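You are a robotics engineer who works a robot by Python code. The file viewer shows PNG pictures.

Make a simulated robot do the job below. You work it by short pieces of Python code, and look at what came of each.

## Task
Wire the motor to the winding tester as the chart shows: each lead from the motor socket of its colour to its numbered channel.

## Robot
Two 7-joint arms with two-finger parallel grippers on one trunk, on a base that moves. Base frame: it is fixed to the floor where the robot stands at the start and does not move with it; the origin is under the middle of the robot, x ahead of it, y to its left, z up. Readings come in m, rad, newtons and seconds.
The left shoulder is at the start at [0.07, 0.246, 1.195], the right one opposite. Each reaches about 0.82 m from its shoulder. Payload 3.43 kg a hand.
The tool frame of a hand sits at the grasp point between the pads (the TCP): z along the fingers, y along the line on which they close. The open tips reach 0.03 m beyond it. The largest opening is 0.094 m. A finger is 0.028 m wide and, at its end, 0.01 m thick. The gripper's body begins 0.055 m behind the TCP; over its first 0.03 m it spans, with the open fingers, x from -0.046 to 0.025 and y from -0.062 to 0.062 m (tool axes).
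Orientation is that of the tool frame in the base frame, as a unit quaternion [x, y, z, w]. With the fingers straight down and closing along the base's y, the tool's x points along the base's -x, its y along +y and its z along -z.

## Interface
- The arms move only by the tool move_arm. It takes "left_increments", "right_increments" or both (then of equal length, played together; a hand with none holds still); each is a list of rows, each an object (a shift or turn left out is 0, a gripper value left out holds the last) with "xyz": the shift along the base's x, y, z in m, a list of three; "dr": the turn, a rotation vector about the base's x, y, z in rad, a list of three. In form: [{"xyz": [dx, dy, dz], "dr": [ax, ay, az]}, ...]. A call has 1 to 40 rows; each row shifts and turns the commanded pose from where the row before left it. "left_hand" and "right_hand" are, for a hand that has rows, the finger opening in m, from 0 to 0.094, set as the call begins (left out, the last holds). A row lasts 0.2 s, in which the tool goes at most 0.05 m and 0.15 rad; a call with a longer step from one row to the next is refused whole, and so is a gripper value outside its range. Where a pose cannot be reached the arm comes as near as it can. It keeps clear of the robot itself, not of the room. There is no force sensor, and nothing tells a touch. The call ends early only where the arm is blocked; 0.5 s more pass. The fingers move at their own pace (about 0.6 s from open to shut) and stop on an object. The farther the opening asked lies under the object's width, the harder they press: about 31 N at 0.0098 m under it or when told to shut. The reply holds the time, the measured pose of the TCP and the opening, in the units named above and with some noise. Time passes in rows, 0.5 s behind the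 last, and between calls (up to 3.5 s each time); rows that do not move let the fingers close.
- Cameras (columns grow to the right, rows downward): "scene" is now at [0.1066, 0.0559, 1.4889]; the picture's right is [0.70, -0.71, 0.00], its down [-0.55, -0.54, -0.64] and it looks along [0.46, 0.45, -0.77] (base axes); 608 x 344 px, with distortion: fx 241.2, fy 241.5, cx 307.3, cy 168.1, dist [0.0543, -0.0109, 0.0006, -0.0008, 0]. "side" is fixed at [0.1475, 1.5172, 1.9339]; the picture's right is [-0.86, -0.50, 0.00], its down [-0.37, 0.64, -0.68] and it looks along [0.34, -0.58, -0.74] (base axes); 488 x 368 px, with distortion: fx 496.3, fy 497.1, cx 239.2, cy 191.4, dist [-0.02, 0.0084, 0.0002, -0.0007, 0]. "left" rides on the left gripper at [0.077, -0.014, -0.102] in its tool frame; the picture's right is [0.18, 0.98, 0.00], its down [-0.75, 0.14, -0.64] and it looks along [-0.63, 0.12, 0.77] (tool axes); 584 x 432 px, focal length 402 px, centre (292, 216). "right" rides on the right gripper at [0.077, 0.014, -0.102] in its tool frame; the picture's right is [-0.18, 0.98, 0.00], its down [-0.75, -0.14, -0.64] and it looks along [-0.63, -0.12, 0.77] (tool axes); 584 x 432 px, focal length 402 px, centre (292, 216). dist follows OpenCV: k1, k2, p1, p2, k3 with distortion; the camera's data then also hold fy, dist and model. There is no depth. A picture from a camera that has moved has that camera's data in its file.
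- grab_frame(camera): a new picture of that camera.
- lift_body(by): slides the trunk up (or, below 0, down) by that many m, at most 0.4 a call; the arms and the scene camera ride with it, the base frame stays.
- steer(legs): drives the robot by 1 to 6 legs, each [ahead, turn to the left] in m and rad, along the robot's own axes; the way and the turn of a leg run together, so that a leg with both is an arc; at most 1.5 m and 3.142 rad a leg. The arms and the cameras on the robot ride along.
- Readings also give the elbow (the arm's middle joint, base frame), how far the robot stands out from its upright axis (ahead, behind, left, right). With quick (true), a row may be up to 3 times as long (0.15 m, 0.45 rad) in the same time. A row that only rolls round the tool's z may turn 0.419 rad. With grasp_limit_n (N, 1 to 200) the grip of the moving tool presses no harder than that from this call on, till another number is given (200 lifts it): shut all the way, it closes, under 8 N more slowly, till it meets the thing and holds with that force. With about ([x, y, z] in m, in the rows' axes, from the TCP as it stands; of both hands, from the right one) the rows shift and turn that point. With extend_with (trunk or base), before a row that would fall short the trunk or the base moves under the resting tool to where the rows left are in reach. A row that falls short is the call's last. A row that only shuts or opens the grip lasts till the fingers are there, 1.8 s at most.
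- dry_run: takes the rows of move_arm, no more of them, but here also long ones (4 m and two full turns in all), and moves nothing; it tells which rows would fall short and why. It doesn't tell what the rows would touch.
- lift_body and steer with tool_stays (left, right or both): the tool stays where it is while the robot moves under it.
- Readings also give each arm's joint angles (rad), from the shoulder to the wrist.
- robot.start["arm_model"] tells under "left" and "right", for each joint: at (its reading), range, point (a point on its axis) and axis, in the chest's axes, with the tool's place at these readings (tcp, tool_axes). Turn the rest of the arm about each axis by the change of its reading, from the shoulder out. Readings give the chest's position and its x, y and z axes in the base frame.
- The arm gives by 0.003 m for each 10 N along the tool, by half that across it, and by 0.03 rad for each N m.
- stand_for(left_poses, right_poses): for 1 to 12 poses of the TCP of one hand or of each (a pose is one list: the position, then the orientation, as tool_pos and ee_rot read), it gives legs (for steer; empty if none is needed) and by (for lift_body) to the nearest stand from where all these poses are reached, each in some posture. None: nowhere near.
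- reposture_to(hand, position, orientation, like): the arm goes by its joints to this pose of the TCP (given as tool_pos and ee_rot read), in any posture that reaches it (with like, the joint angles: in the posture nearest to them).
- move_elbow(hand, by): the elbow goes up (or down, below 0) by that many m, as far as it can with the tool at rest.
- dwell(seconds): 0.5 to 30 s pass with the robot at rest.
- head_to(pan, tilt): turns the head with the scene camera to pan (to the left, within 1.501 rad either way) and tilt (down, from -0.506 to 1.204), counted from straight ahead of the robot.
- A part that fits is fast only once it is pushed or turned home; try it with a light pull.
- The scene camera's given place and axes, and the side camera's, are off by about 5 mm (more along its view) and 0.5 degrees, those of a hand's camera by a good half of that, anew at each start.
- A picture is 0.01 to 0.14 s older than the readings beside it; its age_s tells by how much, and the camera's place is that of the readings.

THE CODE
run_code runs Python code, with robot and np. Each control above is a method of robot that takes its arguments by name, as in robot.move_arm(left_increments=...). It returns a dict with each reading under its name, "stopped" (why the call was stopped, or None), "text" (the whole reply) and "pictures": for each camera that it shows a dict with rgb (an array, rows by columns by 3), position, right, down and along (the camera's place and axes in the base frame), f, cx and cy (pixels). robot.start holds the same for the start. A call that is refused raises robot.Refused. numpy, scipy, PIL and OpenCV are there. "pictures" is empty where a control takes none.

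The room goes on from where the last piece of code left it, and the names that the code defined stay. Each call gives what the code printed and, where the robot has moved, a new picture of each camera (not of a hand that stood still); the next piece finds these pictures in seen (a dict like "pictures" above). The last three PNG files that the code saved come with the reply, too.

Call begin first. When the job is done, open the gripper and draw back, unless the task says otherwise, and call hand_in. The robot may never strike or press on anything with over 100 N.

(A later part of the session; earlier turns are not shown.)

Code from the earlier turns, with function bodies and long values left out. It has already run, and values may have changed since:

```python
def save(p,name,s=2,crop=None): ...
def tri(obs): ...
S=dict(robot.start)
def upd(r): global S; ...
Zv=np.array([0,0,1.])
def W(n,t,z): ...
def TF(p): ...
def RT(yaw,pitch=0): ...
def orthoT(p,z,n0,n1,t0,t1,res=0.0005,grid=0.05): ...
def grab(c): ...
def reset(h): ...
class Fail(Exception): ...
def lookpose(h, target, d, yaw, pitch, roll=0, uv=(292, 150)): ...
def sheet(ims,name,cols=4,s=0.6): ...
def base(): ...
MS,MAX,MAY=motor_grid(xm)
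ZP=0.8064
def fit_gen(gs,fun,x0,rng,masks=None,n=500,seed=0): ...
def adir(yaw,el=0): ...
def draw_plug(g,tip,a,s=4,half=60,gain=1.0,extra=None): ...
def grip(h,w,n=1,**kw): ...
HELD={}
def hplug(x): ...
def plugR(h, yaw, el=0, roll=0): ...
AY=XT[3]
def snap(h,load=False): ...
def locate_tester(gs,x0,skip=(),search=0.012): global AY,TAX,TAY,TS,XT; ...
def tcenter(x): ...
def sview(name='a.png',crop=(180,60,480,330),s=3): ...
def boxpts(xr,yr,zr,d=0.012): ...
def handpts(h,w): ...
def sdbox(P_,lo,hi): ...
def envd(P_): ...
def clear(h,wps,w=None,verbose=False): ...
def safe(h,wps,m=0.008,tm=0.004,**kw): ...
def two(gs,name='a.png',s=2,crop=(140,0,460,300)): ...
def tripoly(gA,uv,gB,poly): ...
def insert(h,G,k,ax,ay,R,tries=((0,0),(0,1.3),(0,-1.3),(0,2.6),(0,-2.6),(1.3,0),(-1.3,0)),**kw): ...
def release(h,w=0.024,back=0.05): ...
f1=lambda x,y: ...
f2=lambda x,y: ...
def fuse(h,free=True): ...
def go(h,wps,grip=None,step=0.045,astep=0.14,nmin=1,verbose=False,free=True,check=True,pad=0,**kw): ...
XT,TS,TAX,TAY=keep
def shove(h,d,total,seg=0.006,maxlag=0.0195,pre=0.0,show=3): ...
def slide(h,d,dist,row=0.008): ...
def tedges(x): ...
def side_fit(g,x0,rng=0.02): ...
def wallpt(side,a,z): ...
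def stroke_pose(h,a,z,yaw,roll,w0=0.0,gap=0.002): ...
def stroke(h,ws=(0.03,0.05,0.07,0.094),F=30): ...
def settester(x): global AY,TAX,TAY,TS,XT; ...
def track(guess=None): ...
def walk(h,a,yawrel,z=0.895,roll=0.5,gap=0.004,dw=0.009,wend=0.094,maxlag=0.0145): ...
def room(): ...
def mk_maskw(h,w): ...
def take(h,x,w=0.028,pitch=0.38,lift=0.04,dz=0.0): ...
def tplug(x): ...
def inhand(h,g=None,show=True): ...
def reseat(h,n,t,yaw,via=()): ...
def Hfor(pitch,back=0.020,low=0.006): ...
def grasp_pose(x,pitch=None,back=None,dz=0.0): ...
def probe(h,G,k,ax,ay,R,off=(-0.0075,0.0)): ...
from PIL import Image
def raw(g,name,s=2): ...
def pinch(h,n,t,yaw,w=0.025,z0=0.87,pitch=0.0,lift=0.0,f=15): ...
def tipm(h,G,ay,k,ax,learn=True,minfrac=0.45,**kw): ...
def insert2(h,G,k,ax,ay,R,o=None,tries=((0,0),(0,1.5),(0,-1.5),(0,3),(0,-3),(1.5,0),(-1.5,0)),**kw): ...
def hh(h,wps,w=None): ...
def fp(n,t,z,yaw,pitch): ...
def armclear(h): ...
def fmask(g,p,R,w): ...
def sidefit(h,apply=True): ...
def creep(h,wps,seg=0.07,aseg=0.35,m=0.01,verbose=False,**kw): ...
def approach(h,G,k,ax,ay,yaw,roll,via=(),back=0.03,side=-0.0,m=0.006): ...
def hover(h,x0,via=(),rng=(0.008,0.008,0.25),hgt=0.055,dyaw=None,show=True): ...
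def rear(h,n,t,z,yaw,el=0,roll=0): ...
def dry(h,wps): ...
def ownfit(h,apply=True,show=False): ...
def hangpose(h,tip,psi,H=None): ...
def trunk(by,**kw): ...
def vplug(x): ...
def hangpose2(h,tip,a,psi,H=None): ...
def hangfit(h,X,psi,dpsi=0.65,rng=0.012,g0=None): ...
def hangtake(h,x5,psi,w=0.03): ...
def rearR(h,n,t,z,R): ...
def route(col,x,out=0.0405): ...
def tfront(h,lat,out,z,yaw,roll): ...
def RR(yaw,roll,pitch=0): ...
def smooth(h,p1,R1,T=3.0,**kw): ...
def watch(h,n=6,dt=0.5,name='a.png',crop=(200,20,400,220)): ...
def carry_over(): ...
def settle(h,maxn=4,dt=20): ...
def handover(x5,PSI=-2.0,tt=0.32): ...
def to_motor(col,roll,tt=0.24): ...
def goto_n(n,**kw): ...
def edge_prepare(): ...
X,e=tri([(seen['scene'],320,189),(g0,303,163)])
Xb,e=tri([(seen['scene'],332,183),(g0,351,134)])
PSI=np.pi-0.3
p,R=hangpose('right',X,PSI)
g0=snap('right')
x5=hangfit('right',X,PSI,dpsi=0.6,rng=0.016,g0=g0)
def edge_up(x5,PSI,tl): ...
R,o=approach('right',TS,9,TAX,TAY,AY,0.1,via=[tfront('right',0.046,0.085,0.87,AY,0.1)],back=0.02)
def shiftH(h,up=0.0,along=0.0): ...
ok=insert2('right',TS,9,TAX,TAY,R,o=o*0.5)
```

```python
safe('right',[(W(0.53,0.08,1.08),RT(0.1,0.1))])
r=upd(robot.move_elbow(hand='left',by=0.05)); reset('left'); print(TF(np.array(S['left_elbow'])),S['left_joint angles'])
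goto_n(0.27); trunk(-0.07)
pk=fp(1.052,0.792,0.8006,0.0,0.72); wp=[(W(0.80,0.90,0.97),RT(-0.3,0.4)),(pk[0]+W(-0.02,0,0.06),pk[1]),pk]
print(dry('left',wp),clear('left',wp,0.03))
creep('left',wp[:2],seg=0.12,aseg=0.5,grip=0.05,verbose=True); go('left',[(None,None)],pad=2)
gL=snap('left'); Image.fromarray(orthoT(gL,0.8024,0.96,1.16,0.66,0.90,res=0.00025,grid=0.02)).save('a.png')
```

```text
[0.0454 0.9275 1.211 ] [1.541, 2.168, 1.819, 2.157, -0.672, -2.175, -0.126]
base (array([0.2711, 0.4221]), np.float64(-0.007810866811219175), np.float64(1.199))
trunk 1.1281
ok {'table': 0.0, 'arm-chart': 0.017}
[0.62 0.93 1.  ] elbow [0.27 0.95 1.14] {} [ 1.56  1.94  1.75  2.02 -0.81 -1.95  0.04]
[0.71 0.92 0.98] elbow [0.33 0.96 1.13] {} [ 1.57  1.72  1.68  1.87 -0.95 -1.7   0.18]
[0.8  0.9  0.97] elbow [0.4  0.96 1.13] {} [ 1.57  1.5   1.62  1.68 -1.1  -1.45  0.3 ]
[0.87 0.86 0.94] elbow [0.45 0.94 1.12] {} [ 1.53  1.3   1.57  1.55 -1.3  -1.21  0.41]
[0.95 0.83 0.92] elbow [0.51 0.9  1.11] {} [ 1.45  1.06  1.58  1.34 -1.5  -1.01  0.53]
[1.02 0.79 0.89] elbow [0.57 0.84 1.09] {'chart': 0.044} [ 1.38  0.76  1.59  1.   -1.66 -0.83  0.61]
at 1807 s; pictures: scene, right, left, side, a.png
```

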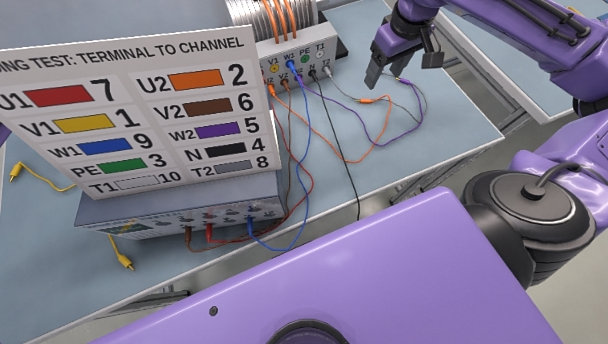

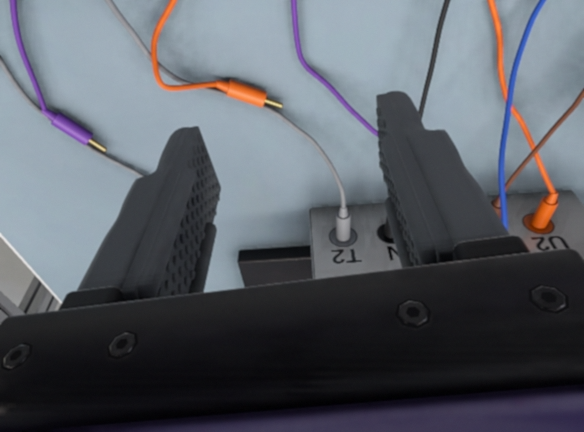

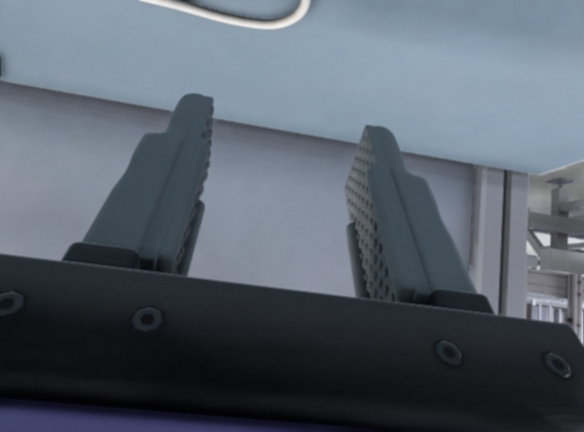

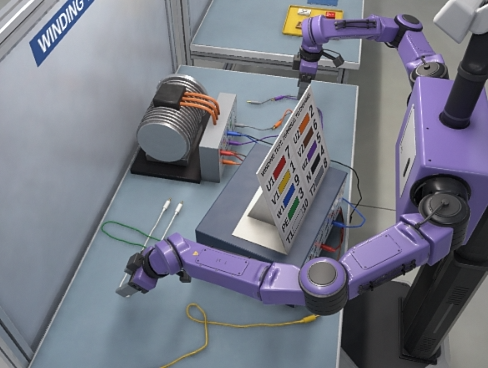

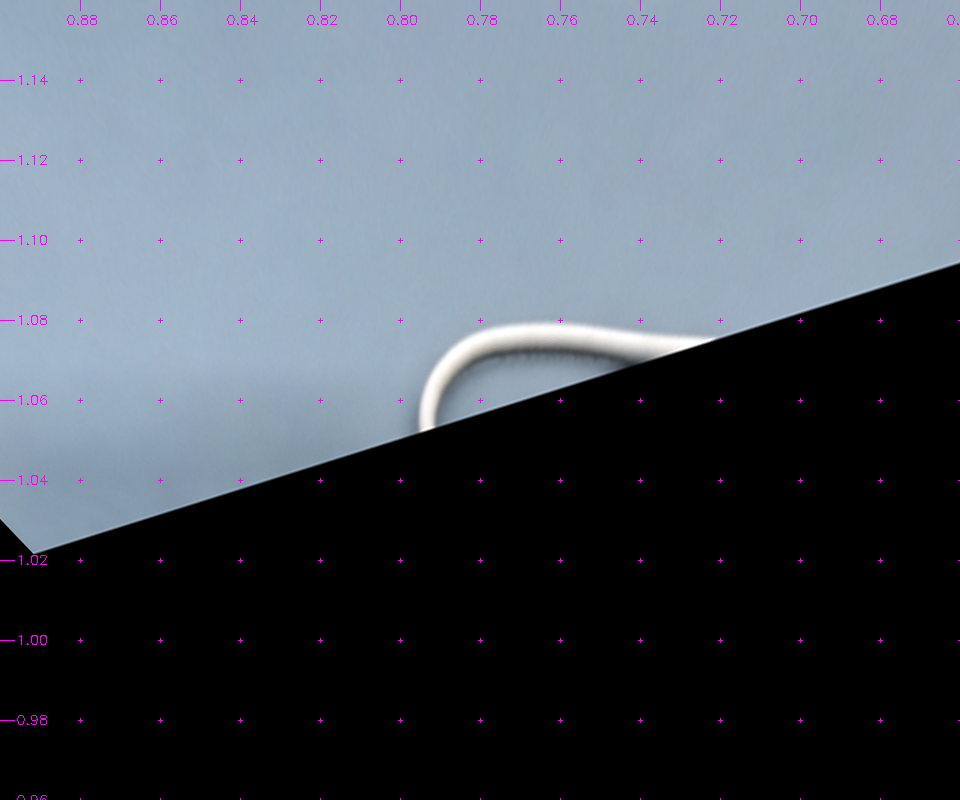

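```python
wd=pinch('left',1.051,0.7925,0.0,w=0.016,z0=0.85,pitch=0.6,lift=0.008,f=20)
if wd>0.0015:
    creep('left',[fp(1.03,0.85,0.812,0.0,0.6),fp(1.0,0.90,0.815,0.0,0.6)],step=0.012,tm=0.002,verbose=True)
    gd=grab('side'); save(gd,'a.png',4,crop=(60,160,350,368))
```

```text
Traceback (most recent call last):
  File "code203", line 2, in <module>
    wd=pinch('left',1.051,0.7925,0.0,w=0.016,z0=0.85,pitch=0.6,lift=0.008,f=20)
  File "code122", line 5, in pinch
    safe(h,[(p+(z0-0.83)*Zv,R)],grip=w,pad=1)
    ~~~~^^^^^^^^^^^^^^^^^^^^^^^^^^^^^^^^^^^^^
  File "code58", line 39, in safe
    if bad: raise Fail('too close %s'%wv)
            ^^^^^^^^^^^^^^^^^^^^^^^^^^^^^
Fail: too close {'table': 0.02, 'arm-chart': -0.007}
at 1807 s; pictures: none, as the robot has not moved
```

```python
for yw,pt in((-0.25,0.72),(-0.35,0.75)):
    print(clear('left',[fp(1.056,0.7925,0.82,yw,pt),fp(1.056,0.7925,0.8006,yw,pt)],0.016))
wd=pinch('left',1.056,0.7925,-0.3,w=0.016,z0=0.85,pitch=0.74,lift=0.008,f=20); print(armclear('left'))
if wd>0.0015:
    creep('left',[fp(1.035,0.85,0.812,-0.3,0.7),fp(1.0,0.90,0.815,-0.3,0.6)],step=0.012,tm=0.002,verbose=True)
    gd=grab('side'); save(gd,'a.png',4,crop=(60,160,350,368))
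```

```text
{'table': 0.0, 'arm-tester': 0.028, 'arm-chart': -0.002}
{'table': 0.0, 'arm-tester': 0.023, 'arm-chart': -0.015}
pinch width 0.0024
{'tester': 0.031, 'chart': 0.005}
[1.03 0.85 0.84] elbow [0.6  0.8  1.06] {'tester': 0.046, 'chart': 0.031} [ 1.27  0.57  1.85  0.38 -1.08 -0.92 -0.47]
[0.99 0.9  0.85] elbow [0.58 0.82 1.07] {} [ 1.29  0.67  1.8   0.43 -1.05 -1.06 -0.42]
at 1816 s; pictures: scene, left, side, a.png
```

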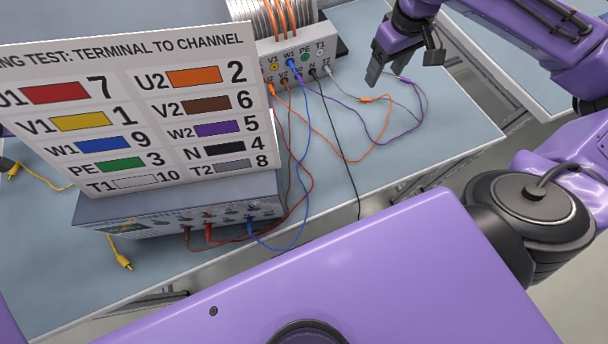

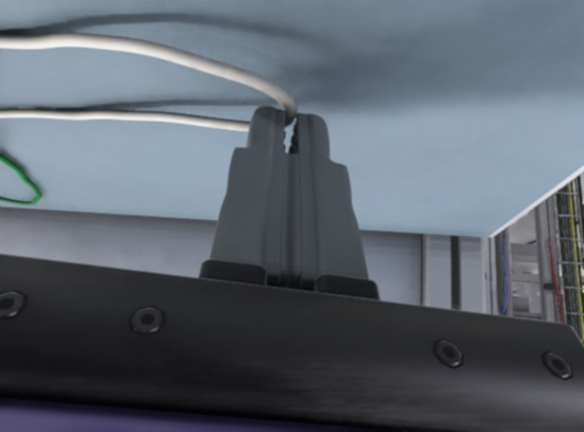

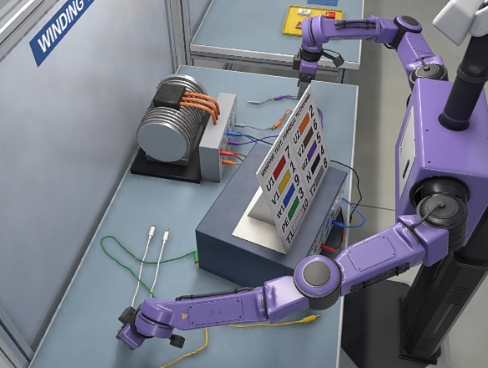

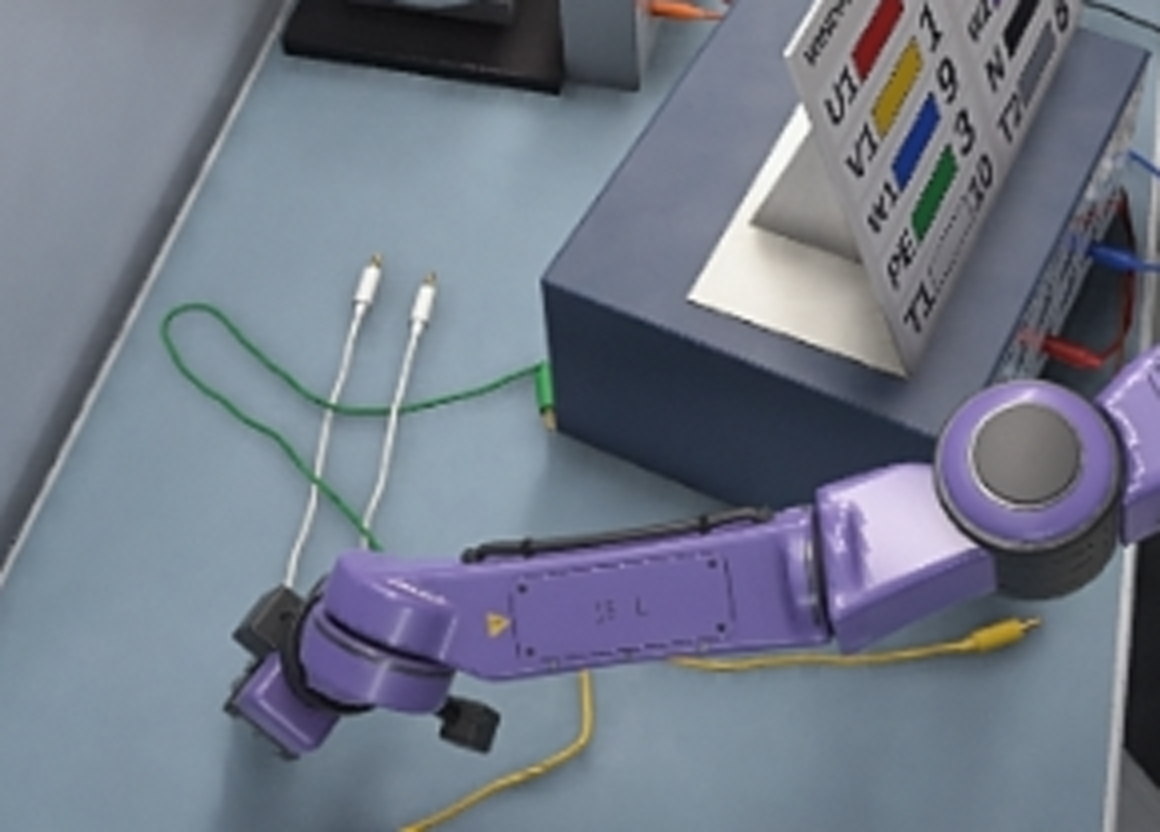

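```python
go('left',[fp(0.985,0.905,0.803,-0.3,0.6)],step=0.012,free=False); grip('left',0.025,2,grasp_limit_n=200)
pl,Rl=lookpose('left',W(0.97,0.78,0.8),0.33,-0.7,0.3,uv=(292,130)); print(TF(pl))
creep('left',[fp(0.96,0.905,0.87,-0.3,0.55)],verbose=True); creep('left',[(pl,Rl)],seg=0.1,grip=0.094,verbose=True); go('left',[(None,None)],pad=2)
gL=snap('left'); Image.fromarray(orthoT(gL,0.804,0.75,1.22,0.50,1.05,res=0.0005)).save('a.png')
```

```text
[0.8632 0.8503 0.9595]
[0.97 0.91 0.87] elbow [0.54 0.87 1.07] {} [ 1.28  0.89  1.81  0.78 -1.14 -1.08 -0.22]
[0.96 0.91 0.9 ] elbow [0.53 0.89 1.09] {} [ 1.34  0.97  1.77  0.92 -1.16 -1.16 -0.1 ]
[0.91 0.88 0.93] elbow [0.5  0.91 1.1 ] {} [ 1.39  1.09  1.78  1.16 -1.1  -1.4  -0.06]
[0.86 0.85 0.96] elbow [0.48 0.92 1.12] {} [ 1.48  1.16  1.74  1.35 -0.98 -1.65 -0.02]
at 1822 s; pictures: scene, left, side, a.png
```

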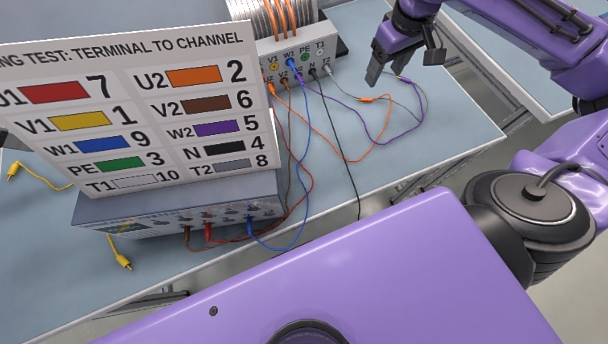

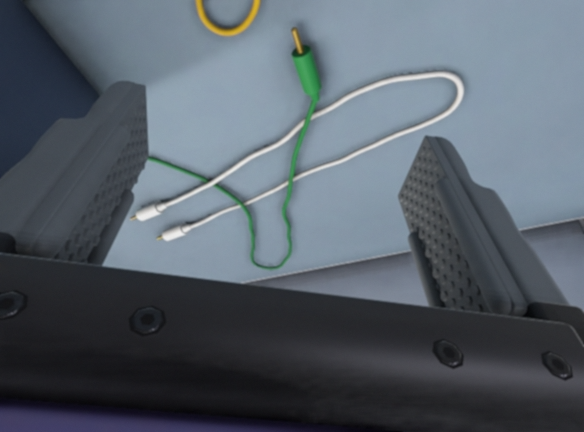

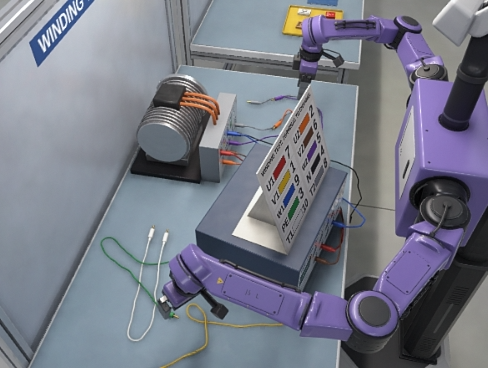

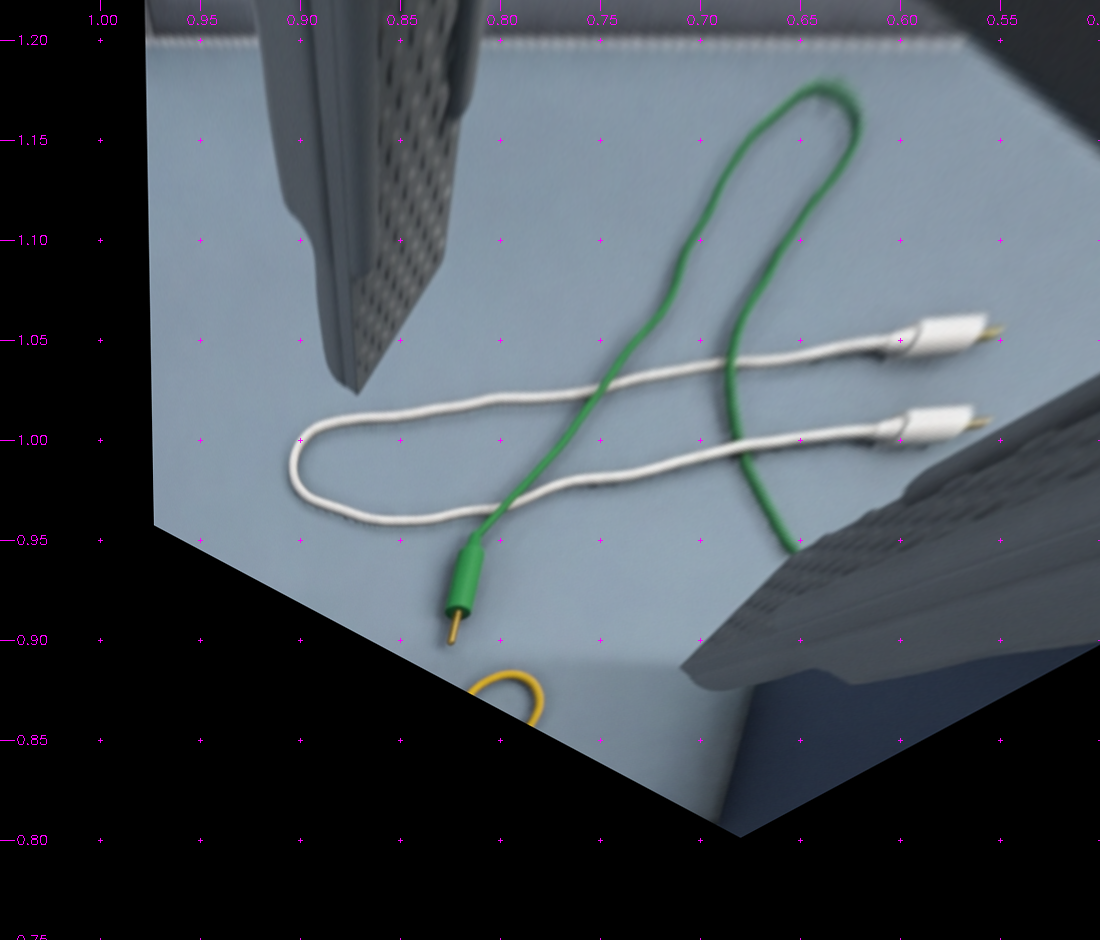

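```python
x,s_=fit_gen([gL],tplug,[0.929,0.818,2.92,ZP+0.002,-0.05],[0.005,0.005,0.2,0.002,0.1],[mk_maskw('left',0.094)],n=500); print(x,s_)
yw=x[2]-np.pi
wd=pinch('left',x[0]-0.004,x[1],yw,w=0.03,z0=0.87,pitch=0.3,lift=0.03,f=200); print(armclear('left'))
if wd>0.009:
    creep('left',[(W(0.92,0.82,0.98),RR(-0.7,0.2,0.25)),(W(0.91,0.80,1.12),RR(-1.1,0.5,0.1))],seg=0.1,aseg=0.5,step=0.02,verbose=True)
    gd=grab('side'); save(gd,'a.png',4,crop=(60,120,350,368))
```

```text
[0.9262 0.8193 2.9137 0.8076 0.0087] 6.796712422818343
pinch width 0.0114
{}
[0.92 0.82 0.92] elbow [0.54 0.89 1.11] {} [ 1.45  0.94  1.69  1.2  -1.25 -1.5   0.23]
[0.92 0.82 0.98] elbow [0.54 0.89 1.13] {} [ 1.55  0.97  1.72  1.25 -1.21 -1.64  0.06]
[0.92 0.81 1.05] elbow [0.53 0.89 1.15] {'chart': 0.058} [ 1.66  0.98  1.73  1.36 -1.24 -1.75 -0.01]
[0.91 0.8  1.12] elbow [0.53 0.89 1.16] {'chart': 0.046} [ 1.74  0.97  1.79  1.41 -1.26 -1.87 -0.12]
at 1832 s; pictures: scene, left, side, a.png
```

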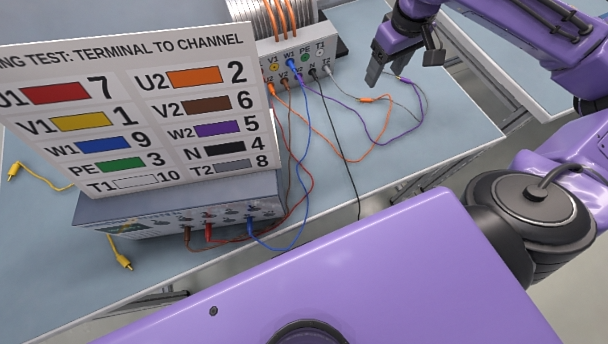

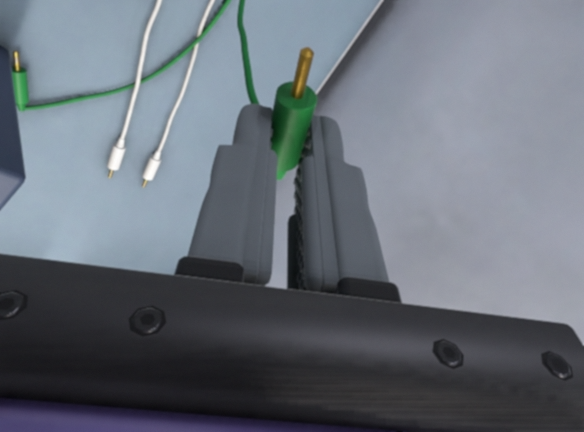

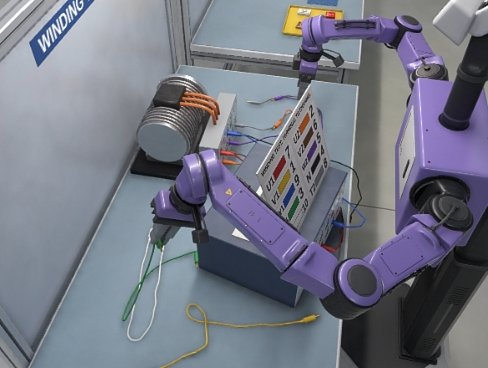

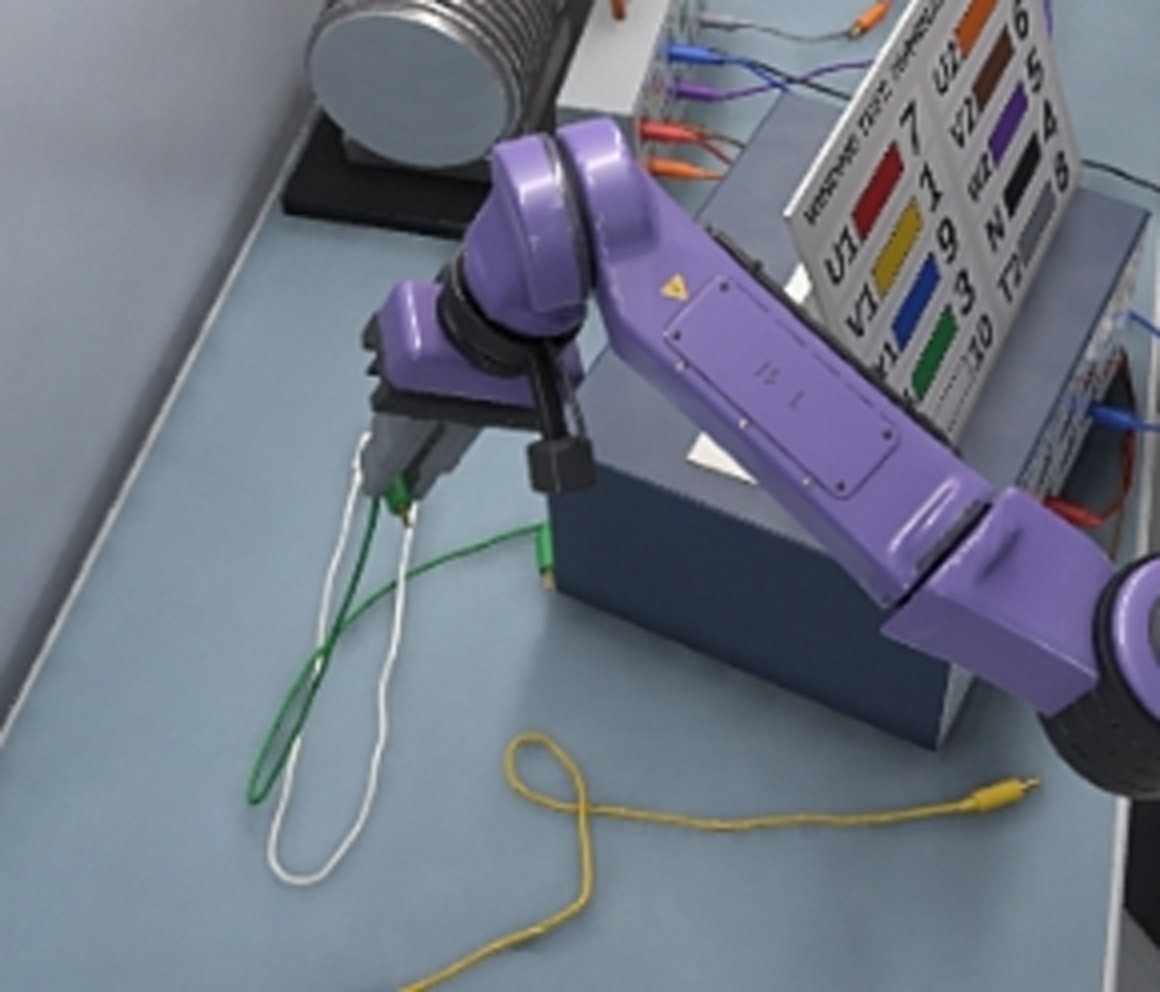

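```python
trunk(1.24-base()[2])
wp=[(W(0.92,0.76,1.35),RR(-1.4,0.9)),(W(0.94,0.68,1.45),RR(-1.57,1.1))]
print(dry('left',wp),clear('left',wp))
creep('left',wp,seg=0.1,aseg=0.5,step=0.015,verbose=True); upd(robot.dwell(seconds=1))
gd=grab('side'); save(gd,'a.png',4,crop=(60,60,350,368))
```

```text
trunk 1.2384
ok {}
[0.91 0.78 1.29] elbow [0.53 0.89 1.29] {} [ 1.78  0.97  1.84  1.5  -1.4  -1.8  -0.21]
[0.92 0.76 1.35] elbow [0.53 0.89 1.3 ] {} [ 1.84  0.95  1.88  1.53 -1.52 -1.71 -0.35]
[0.93 0.72 1.4 ] elbow [0.54 0.87 1.32] {} [ 1.87  0.84  1.93  1.46 -1.56 -1.66 -0.42]
[0.94 0.68 1.45] elbow [0.56 0.84 1.33] {} [ 1.91  0.73  1.96  1.38 -1.62 -1.59 -0.5 ]
at 1843 s; pictures: scene, right, left, side, a.png
```

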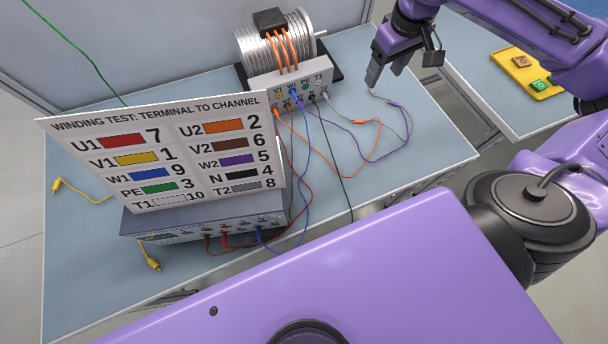

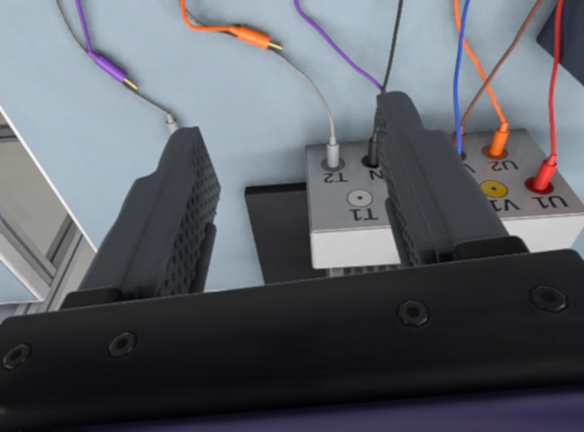

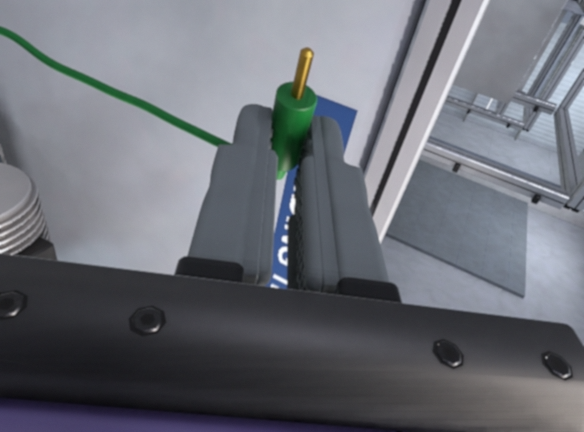

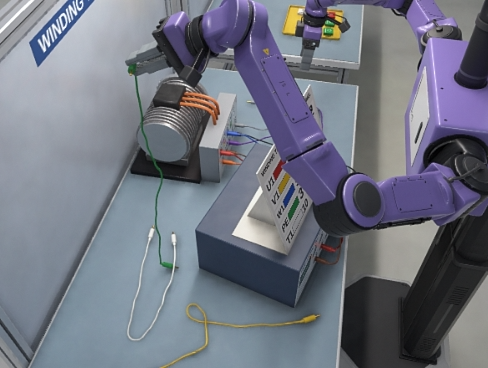

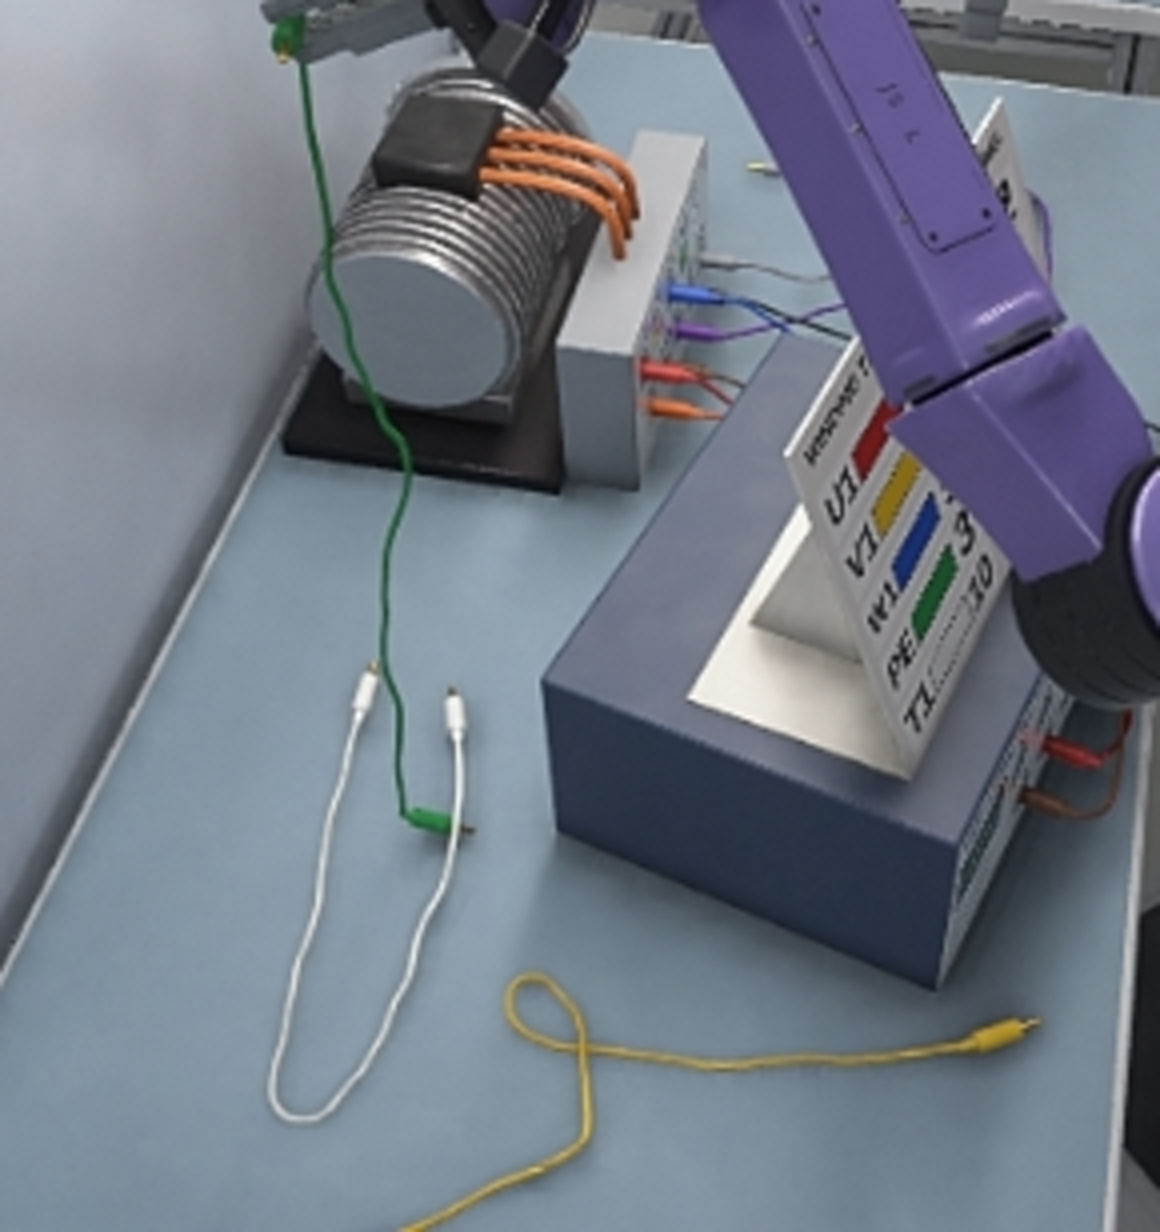

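```python
safe('left',[(W(0.945,0.70,1.56),RR(-1.57,1.15))],step=0.008,pad=5)
smooth('left',W(0.92,0.90,1.57),RR(-1.5,1.15),2.8); gd=grab('side'); save(gd,'b.png',3,crop=(0,0,350,368))
smooth('left',W(0.78,0.93,1.57),RR(-1.57,1.15),2.8)
```

```text
at 1855 s; pictures: scene, left, side, b.png
```

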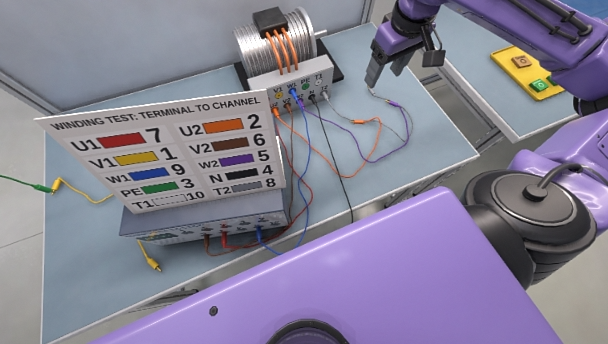

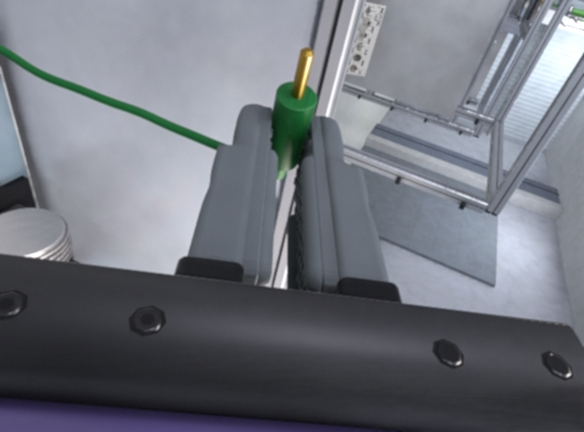

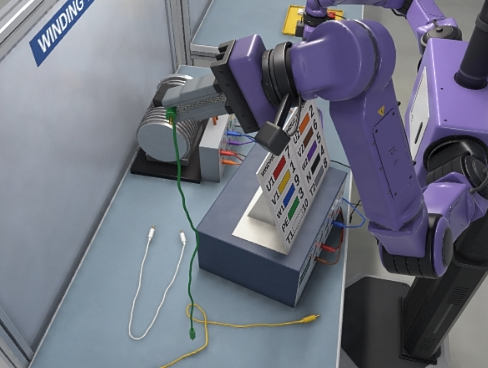

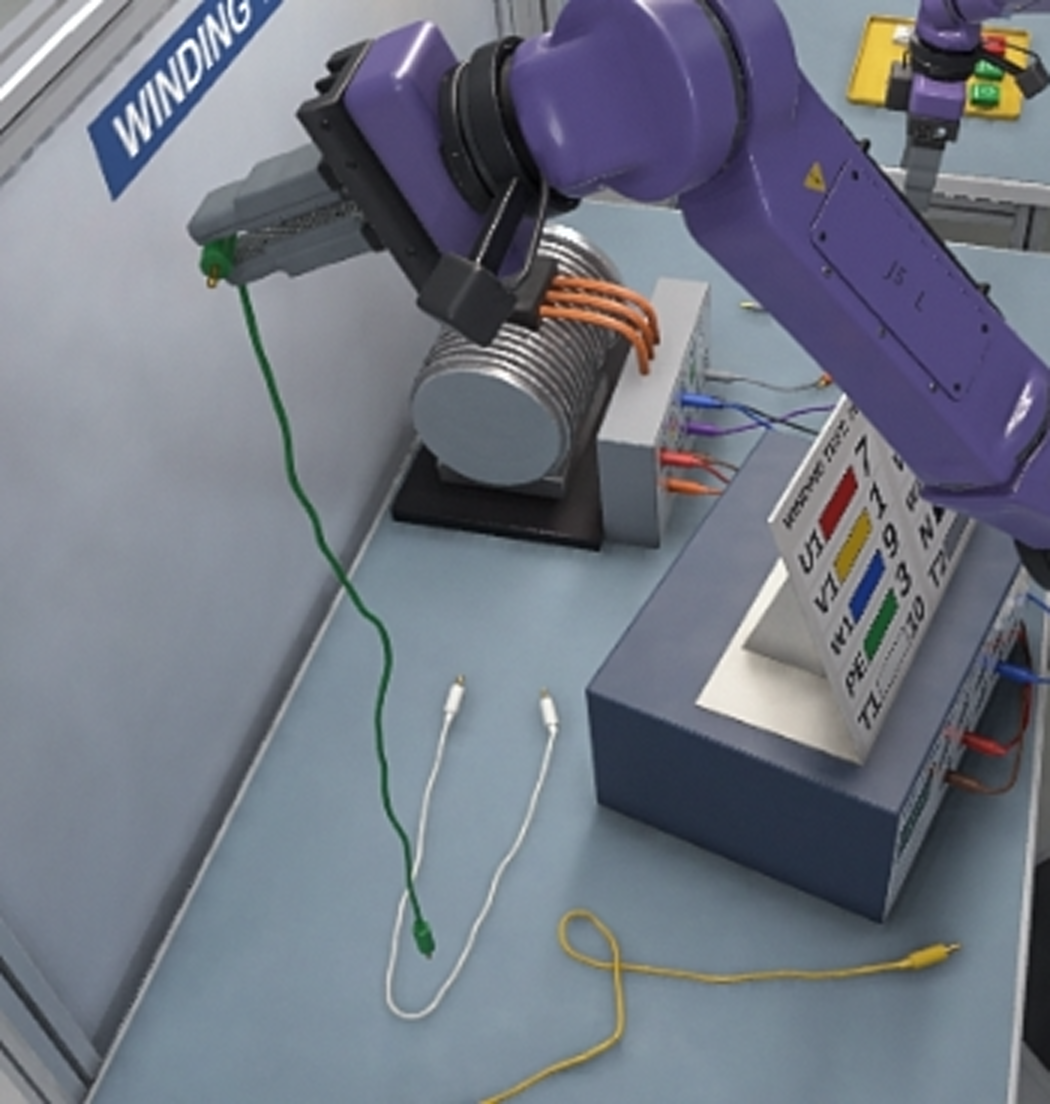

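```python
def carry_over(Lp,X):
    goto_n(-0.048); 
    if abs(base()[2]-1.194)>0.01: trunk(1.194-base()[2],tool_stays='left')
    safe('right',[(W(0.34,0.05,0.97),RT(-0.8,0.0))],grip=0.06)
    smooth('left',Lp,RR(-2.25,1.15),5.6)
    p,R=hangpose('right',X,-2.0); d=-adir(-2.0)
    safe('right',[(W(0.32,0.15,0.95),RT(-1.6,-0.5)),(p-0.10*d+0.05*Zv,R)],pad=3)
    upd(robot.dwell(seconds=30)); print(S['left_grip_width'])
    return settle('right')
g0=carry_over(W(0.40,0.45,1.56),W(0.40,0.41,0.89))
```

```text
base (array([-0.0497,  0.4255]), np.float64(-0.006134848863009856), np.float64(1.2409))
trunk 1.1961
0.0113
 motion 0.069
at 1906 s; pictures: scene, right, left, side
```

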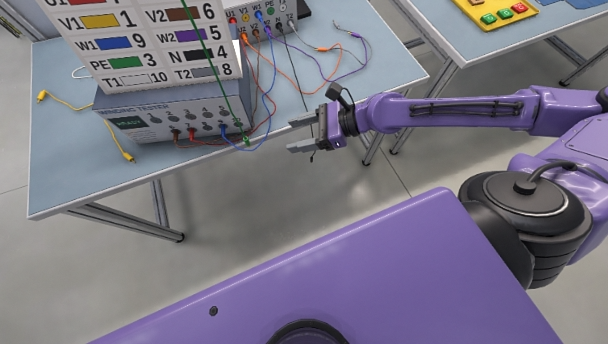

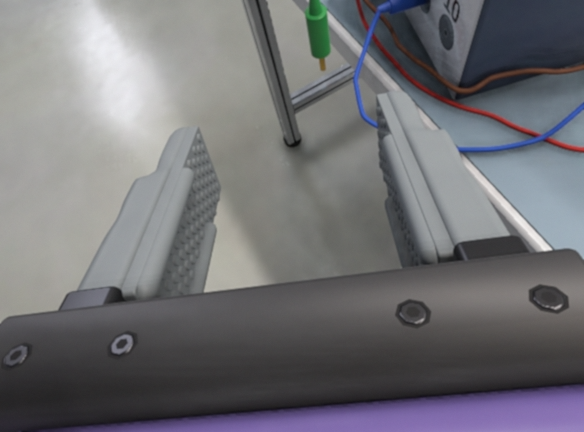

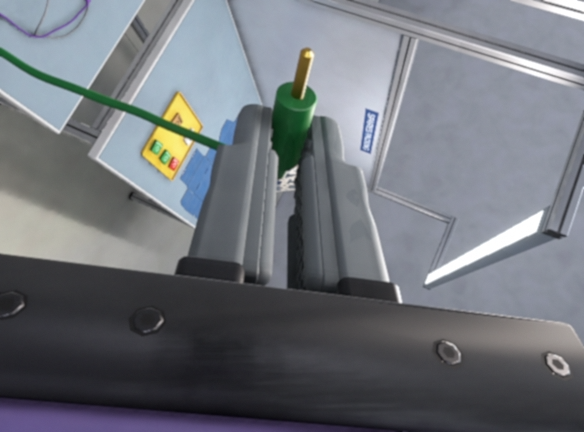

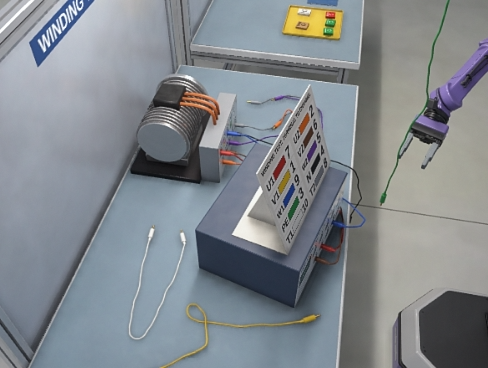

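```python
def hangfit(h,X,psi,dpsi=0.65,rng=0.012,g0=None,flat=-1.5):
    gs=[g0 if g0 is not None else snap(h)]; m=mk_maskw(h,0.06)
    for fl in(flat,-1.35,-1.13):
        p2,R2=lookpose(h,X+0.03*Zv,0.215,psi+dpsi,fl,uv=(292,110))
        if dry(h,[(p2,R2)])=='ok': break
    safe(h,[(p2,R2)],pad=4,grip=0.06); gs.append(snap(h))
    x,s_=fit_gen(gs,vplug,TF(X)+[0,0,0.031],[rng]*3,[m,m],n=1500)
    p,R=hangpose(h,vplug(x)[0],psi); safe(h,[(p+0.035*adir(psi)+0.02*Zv,R)],pad=4); gs.append(snap(h))
    x3,s3=fit_gen(gs[1:],vplug,x,[0.003]*3,[m,m],n=300)
    x5,s5=fit_gen(gs,vplug,np.r_[x3,0,0],[0.002,0.002,0.002,0.1,0.1],[m,m,m],n=400)
    print(fl,x,'%.2f'%s_,x3,'%.2f'%s3,x5,'%.2f'%s5)
    sheet([draw_plug(g,*vplug(x5),s=3,half=60,gain=1.4) for g in gs],'b.png',3,1); return x5
X,e=tri([(seen['side'],381,207),(seen['scene'],248,148),(g0,323,70)]); print(TF(X),e)
PSI=-2.0; x5=hangfit('right',X,PSI,dpsi=-0.55,rng=0.010,g0=g0)
```

```text
[0.4199 0.4219 0.8826] [0.0011, 0.0025, 0.0018]
-1.5 [0.4207 0.4199 0.9168] 7.42 [0.4202 0.4198 0.9172] 6.81 [0.4203 0.4197 0.9169 0.0072 0.0191] 7.36
at 1911 s; pictures: scene, right, side, b.png
```

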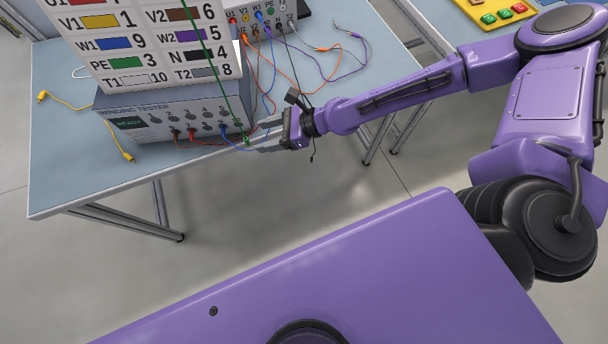

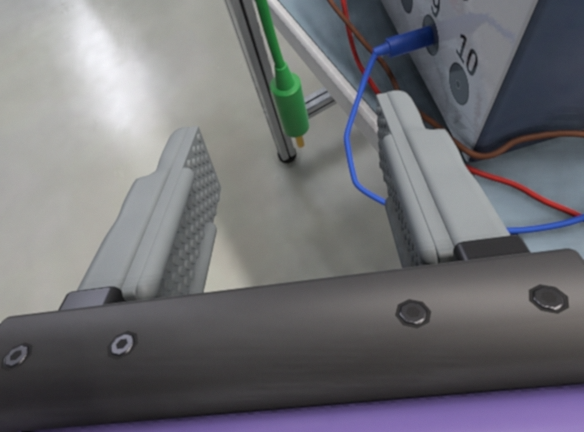

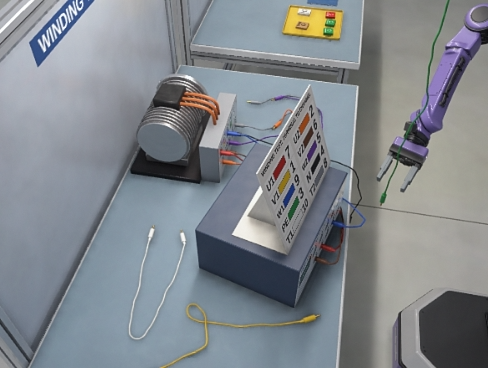

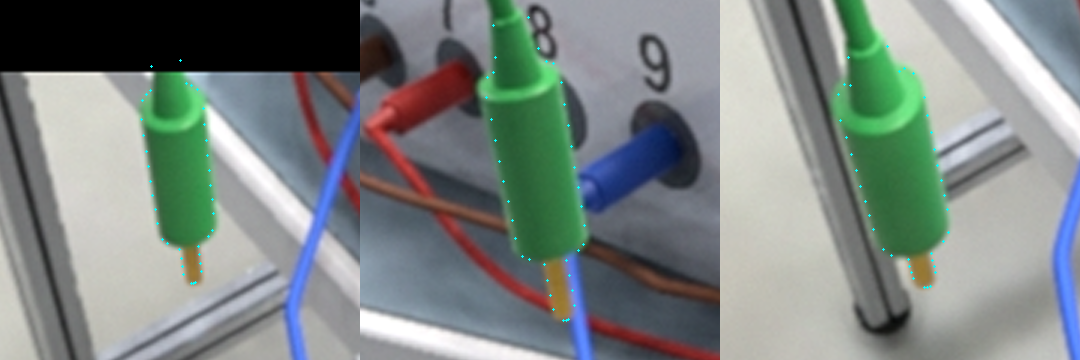

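```python
def handover(x5,PSI=-2.0,tt=0.16,te=0.13):
    ok=hangtake('right',x5,PSI)
    if not ok: raise Fail('no plug')
    creep('left',[(W(0.39,0.64,1.32),RR(-2.2,0.9)),(W(0.36,0.70,1.02),RR(-2.2,0.4))],seg=0.2,step=0.03)
    z=x5[2]+0.025
    wp=[rearR('right',0.41,0.36,z+0.04,RT(-1.8,-0.5)),rearR('right',0.39,0.32,1.02,RT(-1.4,0.2)),rearR('right',0.38,0.30,1.06,RT(-0.6,0.44))]
    if hh('right',wp)<0.03: raise Fail('hands')
    safe('right',wp,step=0.03,astep=0.1)
    creep('left',[(W(0.33,0.55,0.80),RR(-2.2,0.4))],seg=0.2,step=0.03)
    safe('right',[rearR('right',0.37,tt,1.06,RT(-0.4,0.44))],step=0.03)
    creep('left',[(W(0.32,tt+0.16,0.62),RR(-2.2,0.4))],seg=0.2,step=0.03)
    grip('left',0.06,3,grasp_limit_n=200); upd(robot.dwell(seconds=1))
    creep('left',[(W(0.30,0.50,0.78),RR(-2.0,0.3)),(W(0.31,0.66,0.88),RR(-1.8,0.3)),(W(0.28,0.93,1.05),RT(-0.9,0.0))],seg=0.2,aseg=0.6)
    upd(robot.dwell(seconds=12))
    smooth('right',*rear('right',0.55,te,1.06,0.0,0,0.1),4.2)
handover(x5,tt=0.14,te=0.12)
```

```text
width 0.0115 [-0.0306  0.0409  0.4404  0.      0.    ]
at 1963 s; pictures: scene, right, left, side, a.png
```

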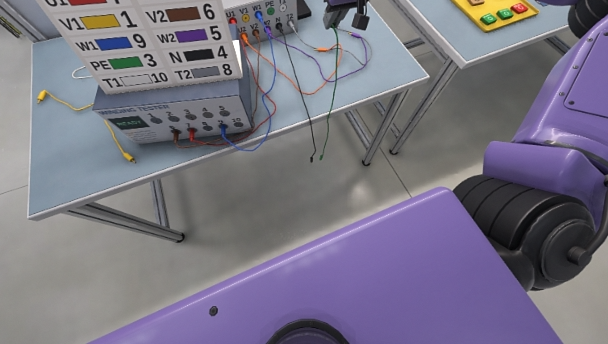

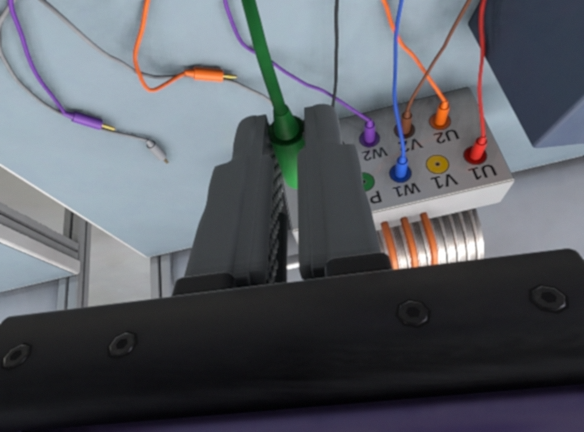

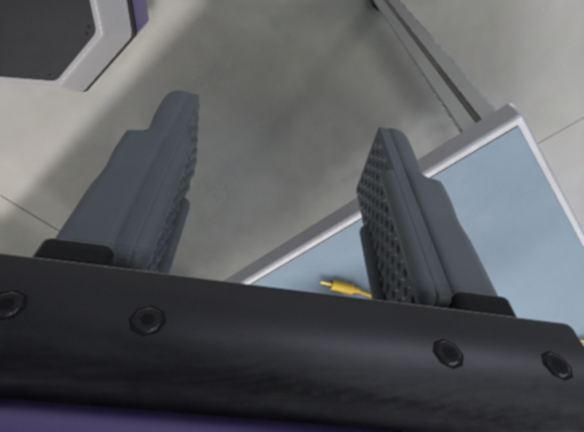

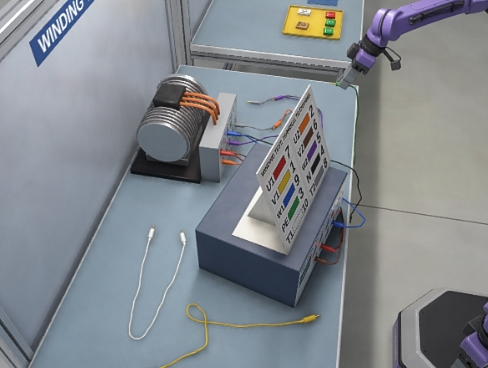

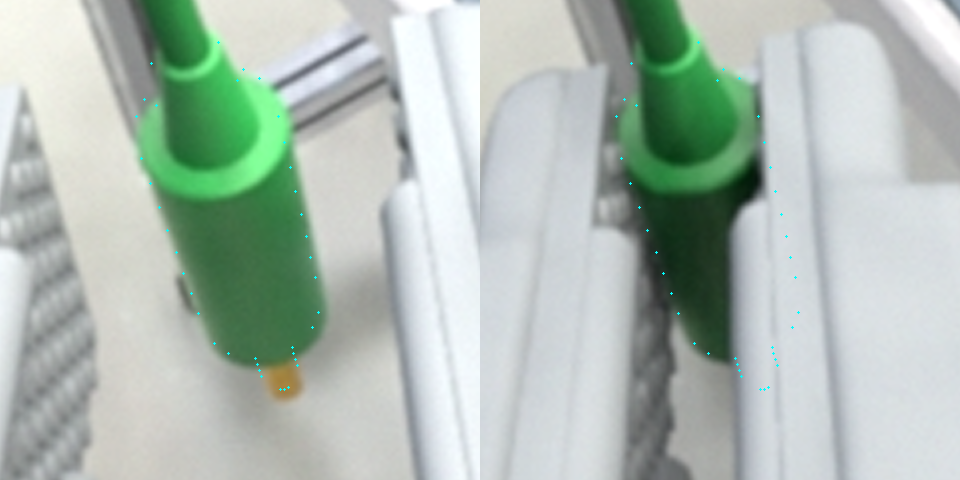

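```python
shiftH('right',0.0009)
R,o=to_motor('green',0.15,tt=0.13)
ok=insert2('right',MS,'green',MAX,MAY,R,o=o*0.5)
if ok:
    release('right'); safe('right',[(W(0.76,0.10,1.0),RT(0.1,0.2)),(W(0.64,0.02,1.08),RT(0.3,0.0))],grip=0.06,pad=1)
```

```text
base (array([0.051 , 0.4244]), np.float64(-0.00622974443869323), np.float64(1.1943))
base (array([0.2329, 0.4239]), np.float64(-0.005154571943732922), np.float64(1.193))
{} {} [0.7932 0.1254 1.0612]
clear {'mbox': 0.005, 'motor': 0.028}
pnp ['grey', 'brown', 'orange', 'blue', 'yellow'] [-0.4   0.74  0.15] [ 0.0013 -0.0012 -0.0025] rms 0.05
approach [-30.22   0.05   0.65] 5
 aligned? [-5.54  0.06  0.71] 7
 try 0 0 [ 4.31 -0.32  0.85] 7
  cmd 9 real [ 7.77 -0.31  0.88] 7 rot [ 0.    -0.001 -0.001] 0.0114
  cmd 13 real [ 9.7  -0.33  0.88] 7 rot [-0.     0.003 -0.001] 0.0114
  cmd 17 real [13.2  -0.3   0.89] 6 rot [-0.001  0.006 -0.001] 0.0114
  cmd 20 real [14.93 -0.31  0.9 ] 6 rot [-0.001  0.008 -0.   ] 0.0114
  cmd 22.5 real [14.98 -0.28  0.87] 6 rot [-0.002  0.011  0.   ] 0.0114
 relaxed 14.96, light pull: depth [14.89 -0.29  0.97]
 seated green 14.98
at 1992 s; pictures: scene, right, left, side
```

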